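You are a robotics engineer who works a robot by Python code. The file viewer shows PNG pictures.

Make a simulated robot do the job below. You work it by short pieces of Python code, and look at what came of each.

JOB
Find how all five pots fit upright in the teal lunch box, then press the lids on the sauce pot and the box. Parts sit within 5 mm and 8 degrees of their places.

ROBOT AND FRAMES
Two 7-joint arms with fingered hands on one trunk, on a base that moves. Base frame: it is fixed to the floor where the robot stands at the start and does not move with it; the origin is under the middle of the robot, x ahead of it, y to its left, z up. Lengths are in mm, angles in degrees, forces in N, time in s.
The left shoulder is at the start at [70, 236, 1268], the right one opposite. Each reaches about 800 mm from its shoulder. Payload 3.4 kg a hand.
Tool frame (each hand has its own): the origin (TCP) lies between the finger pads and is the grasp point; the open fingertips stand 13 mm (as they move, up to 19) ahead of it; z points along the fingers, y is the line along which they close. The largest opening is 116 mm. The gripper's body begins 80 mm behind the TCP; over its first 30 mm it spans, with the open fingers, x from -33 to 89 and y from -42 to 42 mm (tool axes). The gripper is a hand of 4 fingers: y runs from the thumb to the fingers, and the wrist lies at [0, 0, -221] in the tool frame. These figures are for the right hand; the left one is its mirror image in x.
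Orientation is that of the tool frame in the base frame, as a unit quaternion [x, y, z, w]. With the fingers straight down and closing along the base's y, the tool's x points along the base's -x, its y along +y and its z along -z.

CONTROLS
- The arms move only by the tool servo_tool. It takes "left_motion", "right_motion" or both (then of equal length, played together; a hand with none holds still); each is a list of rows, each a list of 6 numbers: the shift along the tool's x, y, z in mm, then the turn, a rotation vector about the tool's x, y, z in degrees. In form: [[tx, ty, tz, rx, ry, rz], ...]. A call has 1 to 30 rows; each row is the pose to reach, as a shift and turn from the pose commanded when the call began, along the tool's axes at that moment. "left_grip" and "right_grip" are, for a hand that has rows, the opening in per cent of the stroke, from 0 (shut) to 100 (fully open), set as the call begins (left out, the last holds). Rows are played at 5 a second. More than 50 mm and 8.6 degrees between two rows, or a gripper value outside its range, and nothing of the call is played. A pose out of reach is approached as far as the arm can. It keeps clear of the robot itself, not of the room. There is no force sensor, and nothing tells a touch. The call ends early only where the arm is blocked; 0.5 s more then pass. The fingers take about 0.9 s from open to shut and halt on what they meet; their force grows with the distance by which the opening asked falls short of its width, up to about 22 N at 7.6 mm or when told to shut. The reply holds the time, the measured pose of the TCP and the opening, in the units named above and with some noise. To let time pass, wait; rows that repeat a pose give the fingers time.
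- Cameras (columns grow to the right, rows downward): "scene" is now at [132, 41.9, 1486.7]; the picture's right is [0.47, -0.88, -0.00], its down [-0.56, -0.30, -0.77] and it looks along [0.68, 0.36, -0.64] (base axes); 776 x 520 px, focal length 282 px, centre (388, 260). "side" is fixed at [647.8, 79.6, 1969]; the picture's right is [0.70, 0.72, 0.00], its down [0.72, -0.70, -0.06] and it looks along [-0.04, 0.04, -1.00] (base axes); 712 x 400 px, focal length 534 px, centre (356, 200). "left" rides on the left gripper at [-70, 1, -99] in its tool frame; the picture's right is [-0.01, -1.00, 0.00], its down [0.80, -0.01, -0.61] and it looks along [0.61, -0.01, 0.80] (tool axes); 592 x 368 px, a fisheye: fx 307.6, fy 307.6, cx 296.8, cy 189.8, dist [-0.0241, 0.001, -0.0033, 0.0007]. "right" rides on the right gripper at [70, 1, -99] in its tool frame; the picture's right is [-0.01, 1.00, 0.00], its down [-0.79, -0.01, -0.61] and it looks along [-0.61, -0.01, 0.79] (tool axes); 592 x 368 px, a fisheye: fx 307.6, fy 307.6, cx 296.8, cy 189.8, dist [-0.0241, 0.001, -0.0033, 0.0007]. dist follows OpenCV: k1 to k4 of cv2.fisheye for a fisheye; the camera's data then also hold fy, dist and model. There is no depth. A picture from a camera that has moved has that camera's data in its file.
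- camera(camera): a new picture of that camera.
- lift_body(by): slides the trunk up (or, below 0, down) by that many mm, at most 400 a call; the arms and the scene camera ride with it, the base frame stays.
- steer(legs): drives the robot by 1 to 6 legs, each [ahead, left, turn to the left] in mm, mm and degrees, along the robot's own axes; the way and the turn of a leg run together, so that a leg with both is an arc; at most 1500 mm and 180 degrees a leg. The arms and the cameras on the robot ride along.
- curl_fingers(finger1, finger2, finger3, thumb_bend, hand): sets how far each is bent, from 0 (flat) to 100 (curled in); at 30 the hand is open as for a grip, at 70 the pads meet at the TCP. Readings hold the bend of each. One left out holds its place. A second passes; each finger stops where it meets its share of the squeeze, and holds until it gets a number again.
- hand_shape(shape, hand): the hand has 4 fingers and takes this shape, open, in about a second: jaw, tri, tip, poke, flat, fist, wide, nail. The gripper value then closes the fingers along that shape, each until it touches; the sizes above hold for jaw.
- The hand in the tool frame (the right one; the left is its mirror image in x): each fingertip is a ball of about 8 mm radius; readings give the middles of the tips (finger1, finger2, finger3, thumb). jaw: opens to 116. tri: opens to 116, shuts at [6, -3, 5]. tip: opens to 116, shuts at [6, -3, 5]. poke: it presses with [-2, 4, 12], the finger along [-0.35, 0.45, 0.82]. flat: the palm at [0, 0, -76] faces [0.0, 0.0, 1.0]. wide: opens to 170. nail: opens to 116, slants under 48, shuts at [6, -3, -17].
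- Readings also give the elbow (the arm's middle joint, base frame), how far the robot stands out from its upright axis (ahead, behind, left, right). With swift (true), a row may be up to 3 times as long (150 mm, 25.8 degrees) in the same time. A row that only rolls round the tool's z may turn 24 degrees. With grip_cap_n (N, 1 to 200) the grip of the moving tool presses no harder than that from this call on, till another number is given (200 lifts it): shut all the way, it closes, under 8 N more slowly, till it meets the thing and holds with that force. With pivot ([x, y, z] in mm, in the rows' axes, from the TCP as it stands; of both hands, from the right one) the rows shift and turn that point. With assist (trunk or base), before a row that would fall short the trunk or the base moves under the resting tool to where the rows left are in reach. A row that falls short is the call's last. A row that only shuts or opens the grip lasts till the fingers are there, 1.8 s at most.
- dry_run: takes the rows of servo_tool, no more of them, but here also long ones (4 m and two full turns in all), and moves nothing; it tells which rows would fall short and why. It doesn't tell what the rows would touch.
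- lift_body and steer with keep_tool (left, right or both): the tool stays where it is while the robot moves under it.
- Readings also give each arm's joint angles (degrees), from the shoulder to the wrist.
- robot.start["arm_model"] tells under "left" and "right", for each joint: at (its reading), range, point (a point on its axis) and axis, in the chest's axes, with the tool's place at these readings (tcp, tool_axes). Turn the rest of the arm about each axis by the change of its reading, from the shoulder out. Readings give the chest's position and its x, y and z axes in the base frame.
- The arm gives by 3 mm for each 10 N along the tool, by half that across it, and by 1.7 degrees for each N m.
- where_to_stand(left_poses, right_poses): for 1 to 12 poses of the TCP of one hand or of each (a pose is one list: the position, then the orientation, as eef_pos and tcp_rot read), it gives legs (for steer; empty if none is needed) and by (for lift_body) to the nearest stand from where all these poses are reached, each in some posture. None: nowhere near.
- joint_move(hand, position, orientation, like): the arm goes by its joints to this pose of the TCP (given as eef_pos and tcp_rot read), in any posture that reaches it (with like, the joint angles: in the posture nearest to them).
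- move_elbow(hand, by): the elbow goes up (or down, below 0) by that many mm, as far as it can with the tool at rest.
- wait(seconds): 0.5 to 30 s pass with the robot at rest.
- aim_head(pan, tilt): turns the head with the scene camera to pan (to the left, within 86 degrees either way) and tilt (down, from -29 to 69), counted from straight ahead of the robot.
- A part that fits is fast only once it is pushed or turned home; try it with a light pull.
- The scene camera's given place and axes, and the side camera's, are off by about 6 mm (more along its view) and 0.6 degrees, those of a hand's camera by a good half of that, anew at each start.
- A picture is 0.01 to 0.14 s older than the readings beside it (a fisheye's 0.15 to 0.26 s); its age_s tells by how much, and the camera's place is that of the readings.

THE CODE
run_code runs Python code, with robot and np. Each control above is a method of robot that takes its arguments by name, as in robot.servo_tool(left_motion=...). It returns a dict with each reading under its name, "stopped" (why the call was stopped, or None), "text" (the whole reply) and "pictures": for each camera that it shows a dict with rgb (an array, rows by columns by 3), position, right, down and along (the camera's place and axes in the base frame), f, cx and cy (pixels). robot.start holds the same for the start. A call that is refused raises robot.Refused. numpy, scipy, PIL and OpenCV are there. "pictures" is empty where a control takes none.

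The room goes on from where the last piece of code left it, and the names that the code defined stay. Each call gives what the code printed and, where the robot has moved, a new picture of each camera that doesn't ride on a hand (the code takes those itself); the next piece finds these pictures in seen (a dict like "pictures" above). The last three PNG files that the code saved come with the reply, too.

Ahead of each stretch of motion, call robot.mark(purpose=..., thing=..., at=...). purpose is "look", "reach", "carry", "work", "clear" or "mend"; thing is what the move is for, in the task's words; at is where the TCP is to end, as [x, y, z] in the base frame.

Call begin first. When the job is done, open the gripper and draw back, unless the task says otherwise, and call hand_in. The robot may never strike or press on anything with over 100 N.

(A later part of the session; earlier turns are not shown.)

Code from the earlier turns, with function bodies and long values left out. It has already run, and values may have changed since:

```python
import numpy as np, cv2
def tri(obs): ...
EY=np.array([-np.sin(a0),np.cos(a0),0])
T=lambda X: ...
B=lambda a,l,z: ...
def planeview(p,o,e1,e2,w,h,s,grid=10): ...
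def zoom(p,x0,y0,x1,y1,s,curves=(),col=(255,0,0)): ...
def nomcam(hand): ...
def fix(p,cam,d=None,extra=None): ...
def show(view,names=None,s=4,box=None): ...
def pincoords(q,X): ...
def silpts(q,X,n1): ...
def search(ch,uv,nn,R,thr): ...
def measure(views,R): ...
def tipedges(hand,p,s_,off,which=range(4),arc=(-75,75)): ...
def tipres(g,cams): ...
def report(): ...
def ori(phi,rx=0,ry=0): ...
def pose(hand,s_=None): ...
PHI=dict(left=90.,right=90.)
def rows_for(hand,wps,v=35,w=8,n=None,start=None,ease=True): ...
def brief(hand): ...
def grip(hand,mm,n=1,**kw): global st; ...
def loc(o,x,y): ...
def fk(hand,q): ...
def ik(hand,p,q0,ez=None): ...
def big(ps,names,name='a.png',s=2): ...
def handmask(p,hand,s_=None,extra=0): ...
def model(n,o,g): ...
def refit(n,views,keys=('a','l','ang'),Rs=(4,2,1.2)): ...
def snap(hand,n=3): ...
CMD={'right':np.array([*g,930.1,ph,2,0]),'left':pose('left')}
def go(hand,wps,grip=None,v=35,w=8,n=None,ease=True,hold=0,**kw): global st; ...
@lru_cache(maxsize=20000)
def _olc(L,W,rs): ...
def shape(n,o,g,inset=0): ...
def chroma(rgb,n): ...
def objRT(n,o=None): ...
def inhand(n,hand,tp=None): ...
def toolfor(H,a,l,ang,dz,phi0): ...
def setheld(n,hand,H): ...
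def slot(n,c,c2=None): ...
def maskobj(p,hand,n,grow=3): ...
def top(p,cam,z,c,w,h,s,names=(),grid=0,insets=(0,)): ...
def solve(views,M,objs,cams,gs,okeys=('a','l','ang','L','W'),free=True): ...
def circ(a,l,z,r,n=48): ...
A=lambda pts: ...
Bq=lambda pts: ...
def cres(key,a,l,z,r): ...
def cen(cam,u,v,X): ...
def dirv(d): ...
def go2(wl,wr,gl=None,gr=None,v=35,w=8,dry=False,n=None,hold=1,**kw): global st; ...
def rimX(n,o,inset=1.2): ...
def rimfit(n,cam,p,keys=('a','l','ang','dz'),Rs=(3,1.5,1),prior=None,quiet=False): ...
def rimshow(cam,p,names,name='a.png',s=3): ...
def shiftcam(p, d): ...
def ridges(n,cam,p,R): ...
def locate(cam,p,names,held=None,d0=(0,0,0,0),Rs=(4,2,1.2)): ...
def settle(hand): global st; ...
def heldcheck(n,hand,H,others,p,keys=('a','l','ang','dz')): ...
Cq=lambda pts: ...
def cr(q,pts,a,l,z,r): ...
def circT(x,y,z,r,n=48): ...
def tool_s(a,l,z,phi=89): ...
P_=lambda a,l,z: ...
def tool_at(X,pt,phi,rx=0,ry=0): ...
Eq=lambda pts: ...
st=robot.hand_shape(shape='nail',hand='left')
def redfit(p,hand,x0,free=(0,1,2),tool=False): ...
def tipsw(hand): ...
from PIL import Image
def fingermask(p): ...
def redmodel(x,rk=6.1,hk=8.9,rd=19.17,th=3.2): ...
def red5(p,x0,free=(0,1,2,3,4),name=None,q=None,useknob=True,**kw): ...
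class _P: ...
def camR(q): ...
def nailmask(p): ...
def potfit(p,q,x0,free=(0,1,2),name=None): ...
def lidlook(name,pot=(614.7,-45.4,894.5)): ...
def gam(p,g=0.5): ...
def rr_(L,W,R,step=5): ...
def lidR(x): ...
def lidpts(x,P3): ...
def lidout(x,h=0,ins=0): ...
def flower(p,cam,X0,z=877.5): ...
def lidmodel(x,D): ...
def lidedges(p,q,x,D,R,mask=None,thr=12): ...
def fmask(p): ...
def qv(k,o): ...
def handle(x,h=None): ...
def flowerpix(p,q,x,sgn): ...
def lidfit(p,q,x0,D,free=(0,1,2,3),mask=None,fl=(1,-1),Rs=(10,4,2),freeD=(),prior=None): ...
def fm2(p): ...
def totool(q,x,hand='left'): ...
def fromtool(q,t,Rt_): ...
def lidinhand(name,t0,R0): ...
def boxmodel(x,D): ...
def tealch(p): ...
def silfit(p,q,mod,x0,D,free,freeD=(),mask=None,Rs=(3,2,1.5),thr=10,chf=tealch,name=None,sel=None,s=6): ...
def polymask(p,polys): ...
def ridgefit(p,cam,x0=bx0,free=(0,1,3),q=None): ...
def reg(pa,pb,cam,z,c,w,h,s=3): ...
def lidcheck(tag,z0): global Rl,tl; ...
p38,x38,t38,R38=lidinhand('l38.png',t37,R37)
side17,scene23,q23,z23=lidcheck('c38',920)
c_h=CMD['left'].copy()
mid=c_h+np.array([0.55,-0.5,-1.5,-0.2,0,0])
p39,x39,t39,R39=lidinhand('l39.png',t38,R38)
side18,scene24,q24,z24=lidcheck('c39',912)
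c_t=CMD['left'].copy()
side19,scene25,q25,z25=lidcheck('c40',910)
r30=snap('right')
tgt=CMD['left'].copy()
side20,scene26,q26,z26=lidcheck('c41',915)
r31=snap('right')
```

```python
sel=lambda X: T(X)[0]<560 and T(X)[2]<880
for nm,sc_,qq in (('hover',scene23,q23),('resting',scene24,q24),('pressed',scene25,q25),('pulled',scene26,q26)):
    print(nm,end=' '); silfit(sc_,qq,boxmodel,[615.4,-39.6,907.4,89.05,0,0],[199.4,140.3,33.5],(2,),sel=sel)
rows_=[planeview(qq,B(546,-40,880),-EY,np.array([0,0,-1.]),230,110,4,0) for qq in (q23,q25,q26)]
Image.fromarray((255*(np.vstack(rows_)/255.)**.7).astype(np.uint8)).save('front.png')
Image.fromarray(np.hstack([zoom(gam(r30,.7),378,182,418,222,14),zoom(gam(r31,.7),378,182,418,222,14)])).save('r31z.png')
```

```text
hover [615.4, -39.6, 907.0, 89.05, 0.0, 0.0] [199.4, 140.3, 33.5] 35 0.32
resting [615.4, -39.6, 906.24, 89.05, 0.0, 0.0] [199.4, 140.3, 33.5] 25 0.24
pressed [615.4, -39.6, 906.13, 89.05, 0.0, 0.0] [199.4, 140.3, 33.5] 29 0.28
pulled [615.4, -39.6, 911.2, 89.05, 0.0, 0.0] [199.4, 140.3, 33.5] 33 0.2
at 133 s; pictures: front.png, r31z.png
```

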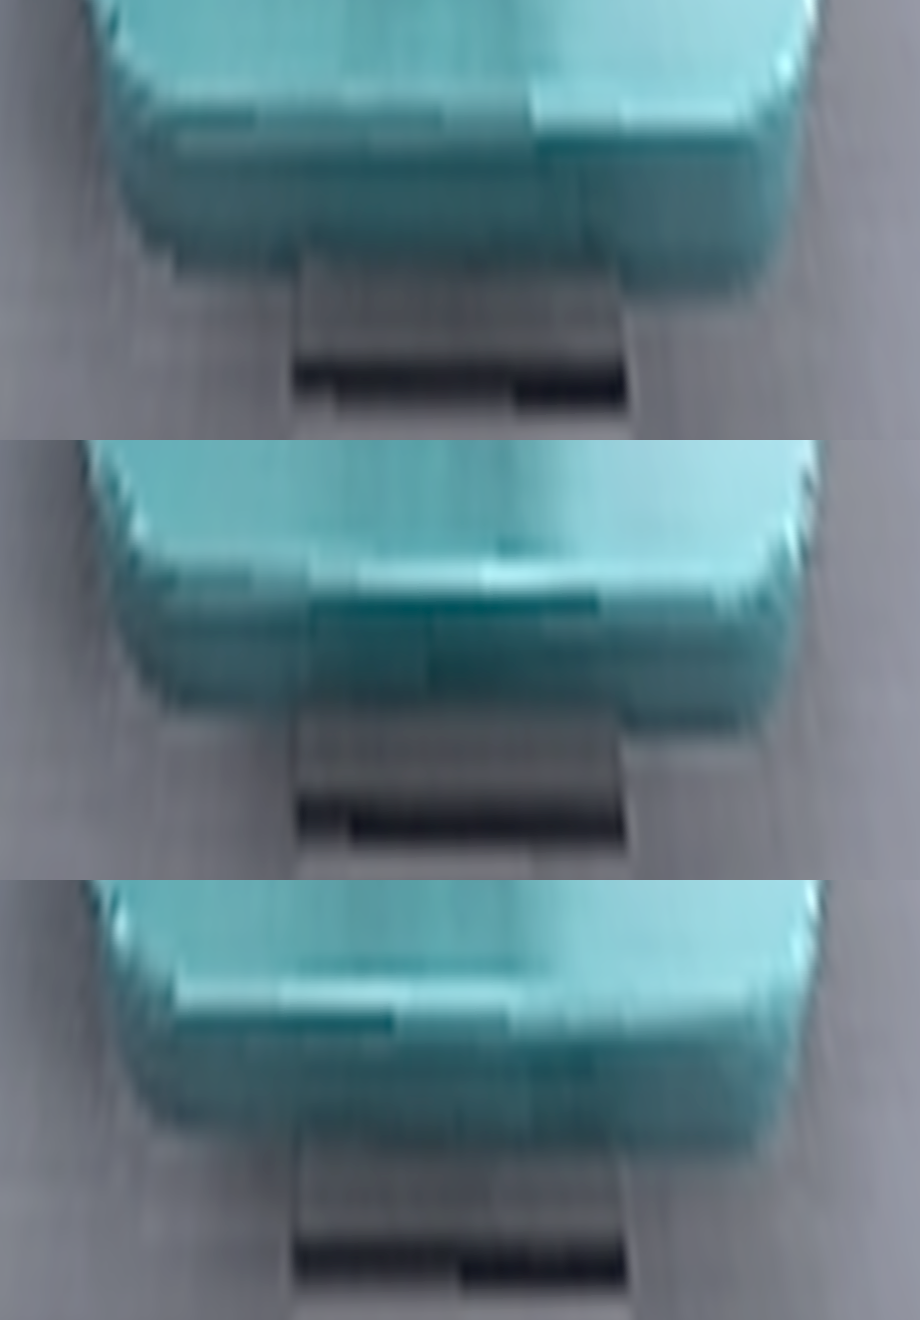

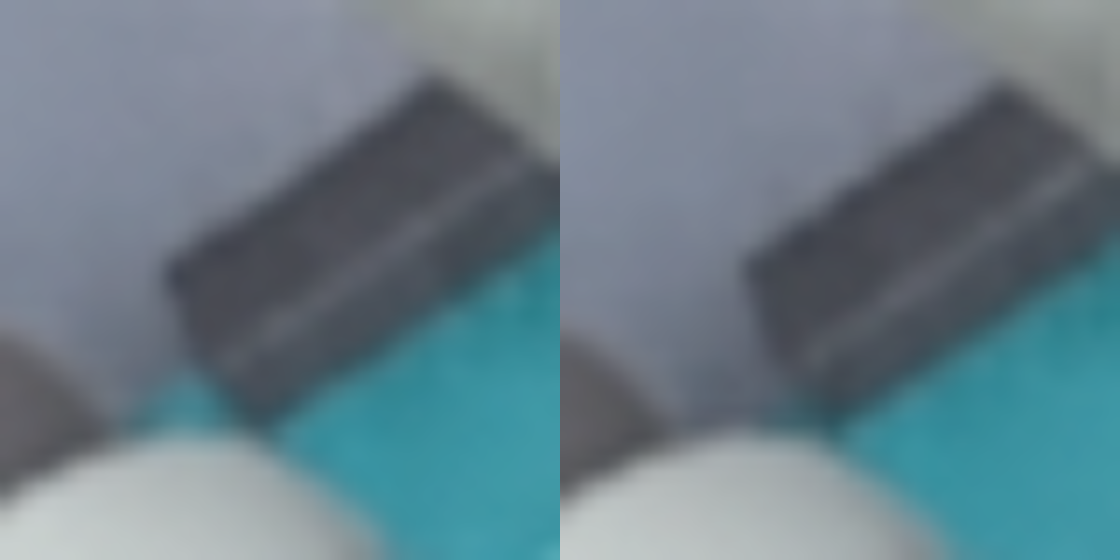

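```python
tgt=CMD['left'].copy(); tgt[2]=c_t[2]-2
robot.mark(purpose='carry',thing='lunch box',at=B(*tgt[:3]).tolist())
go('left',[tgt],v=3,hold=1)
up=tgt.copy(); up[2]+=45
end=np.array([590,175,1010,135,0,0.])
robot.mark(purpose='clear',thing='box lid',at=B(*end[:3]).tolist())
grip('left',30,n=1)
go('left',[up],v=16)
w1=[610,10,985,168,0,0]
rows,Pp=rows_for('left',[w1,end],38,7,start=CMD['left'])
print(robot.dry_run(left_motion=rows)['text'][:200])
st=robot.servo_tool(left_motion=rows,right_motion=[[0]*6]*len(rows),left_grip=100,right_grip=100)
CMD['left']=Pp[-1].copy(); PHI['left']=Pp[-1][3]; brief('left'); brief('right')
side21,scene27,q27,z27=lidcheck('c42',911)
qd=fix(side21,'side'); xx=np.array([616,-40,911,89.1,0,0])
for s in(1,-1):
    X,res=tri([(q27,*flowerpix(scene27,q27,xx,s)[0]),(qd,*flowerpix(side21,qd,xx,s)[0])]); print(T(X),res)
silfit(scene27,q27,boxmodel,[615.4,-39.6,907.4,89.05,0,0],[199.4,140.3,33.5],(2,),sel=sel);
```

```text
left pose [614.57, -40.22, 904.6, 178.23, 0.21, -0.3] gap 12.0 joints [65.7, 13.6, -90.2, 95.5, -114.3, 86.7, 80.8] stopped None t 134.4
   meas-cmd [-1.18, -2.22, 1.6, -0.02, 0.21, 0.05] chest [226.6, 56.7, 1269.2]
left pose [614.91, -41.39, 905.6, 178.23, 0.21, -0.3] gap 32.3 joints [65.8, 13.5, -90.1, 95.5, -114.3, 86.8, 80.9] stopped None t 135.8
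[[-18.3, 24.6, -18.0], [19.0, 24.1, -17.5], [19.4, -24.2, -18.3], [-19.3, -23.9, -18.4]] [62.0, 62.0, 62.0, 48.0]
left pose [615.49, -39.37, 948.1, 178.23, 0.05, -0.32] gap 29.7 joints [69.3, 14.3, -86.7, 99.5, -110.4, 91.6, 82.4] stopped None t 137.3
   meas-cmd [-0.26, -1.37, 0.1, -0.02, 0.05, 0.03] chest [228.4, 56.4, 1268.6]
every row is in reach
left fingertips at the last pose, as now bent (base frame): [[492.0, 380.0, 1027.0], [475.0, 346.0, 1027.0], [516.0, 325.0, 1028.0], [533.0, 359.0, 1027.0]]
left pose [589.1, 173.78, 1008.6, 135.16, 0.0, 0.0] gap 115.6 joints [72.9, 61.4, -80.0, 130.9, -99.6, 91.3, 23.6] stopped None t 139.5
right pose [609.55, -289.02, 984.4, 134.9, -0.1, -0.06] gap 116.0 joints [62.0, 73.8, -72.3, 125.8, 78.3, -86.7, -83.7] stopped None t 139.5
scene shift [-0.1 -0. ] right flower tri [ 614.6 -101.2  911.3] [0.4, 0.4]
scene lid-box [-0.   0.1  0. ] flower dist 124.31
[615.48, -39.09, 911.27, 89.2, 0.0, 0.0] [205.2, 145.5, 36.8, 10.0] 97 0.11
side lid-box [-0.3  0.3  0.2]
[616.5  23.  911.1] [0.3, 0.3]
[ 614.6 -101.2  911.3] [0.4, 0.4]
[615.4, -39.6, 907.63, 89.05, 0.0, 0.0] [199.4, 140.3, 33.5] 32 0.49
at 139 s; pictures: scene, side, c42s.png
```

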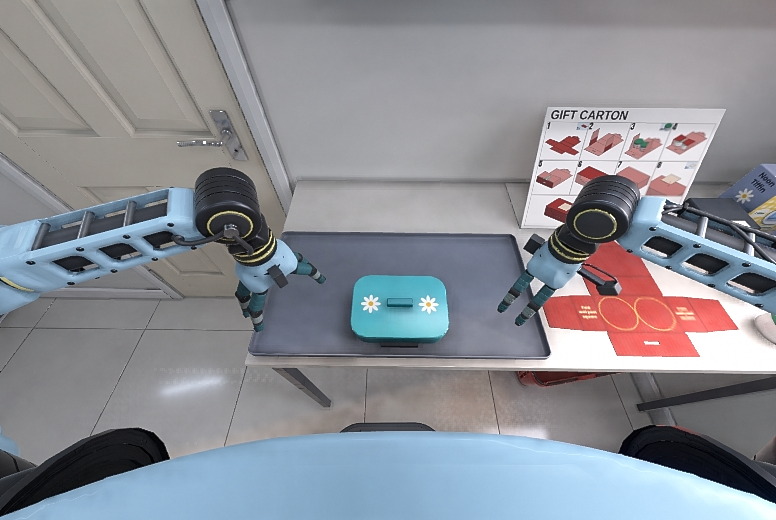

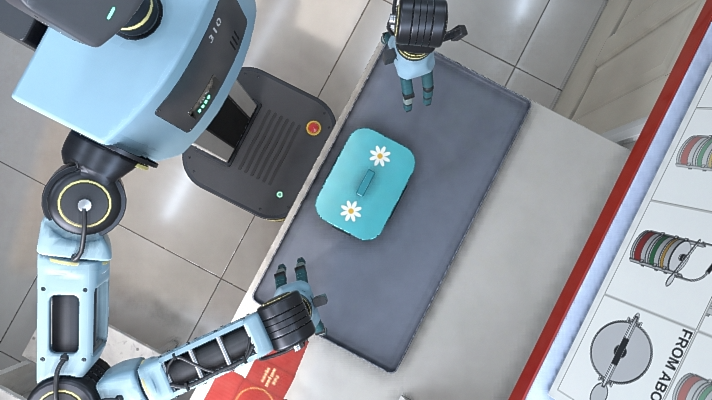

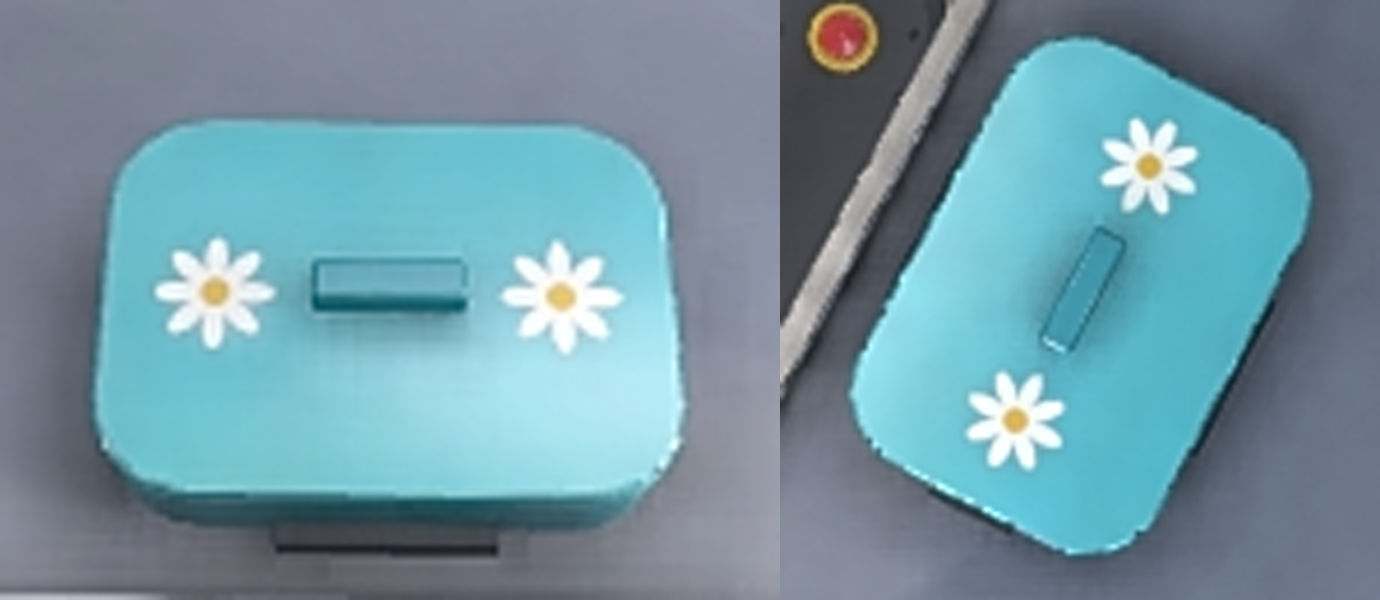

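Request:
hand_in()

```text
Handed in.
```

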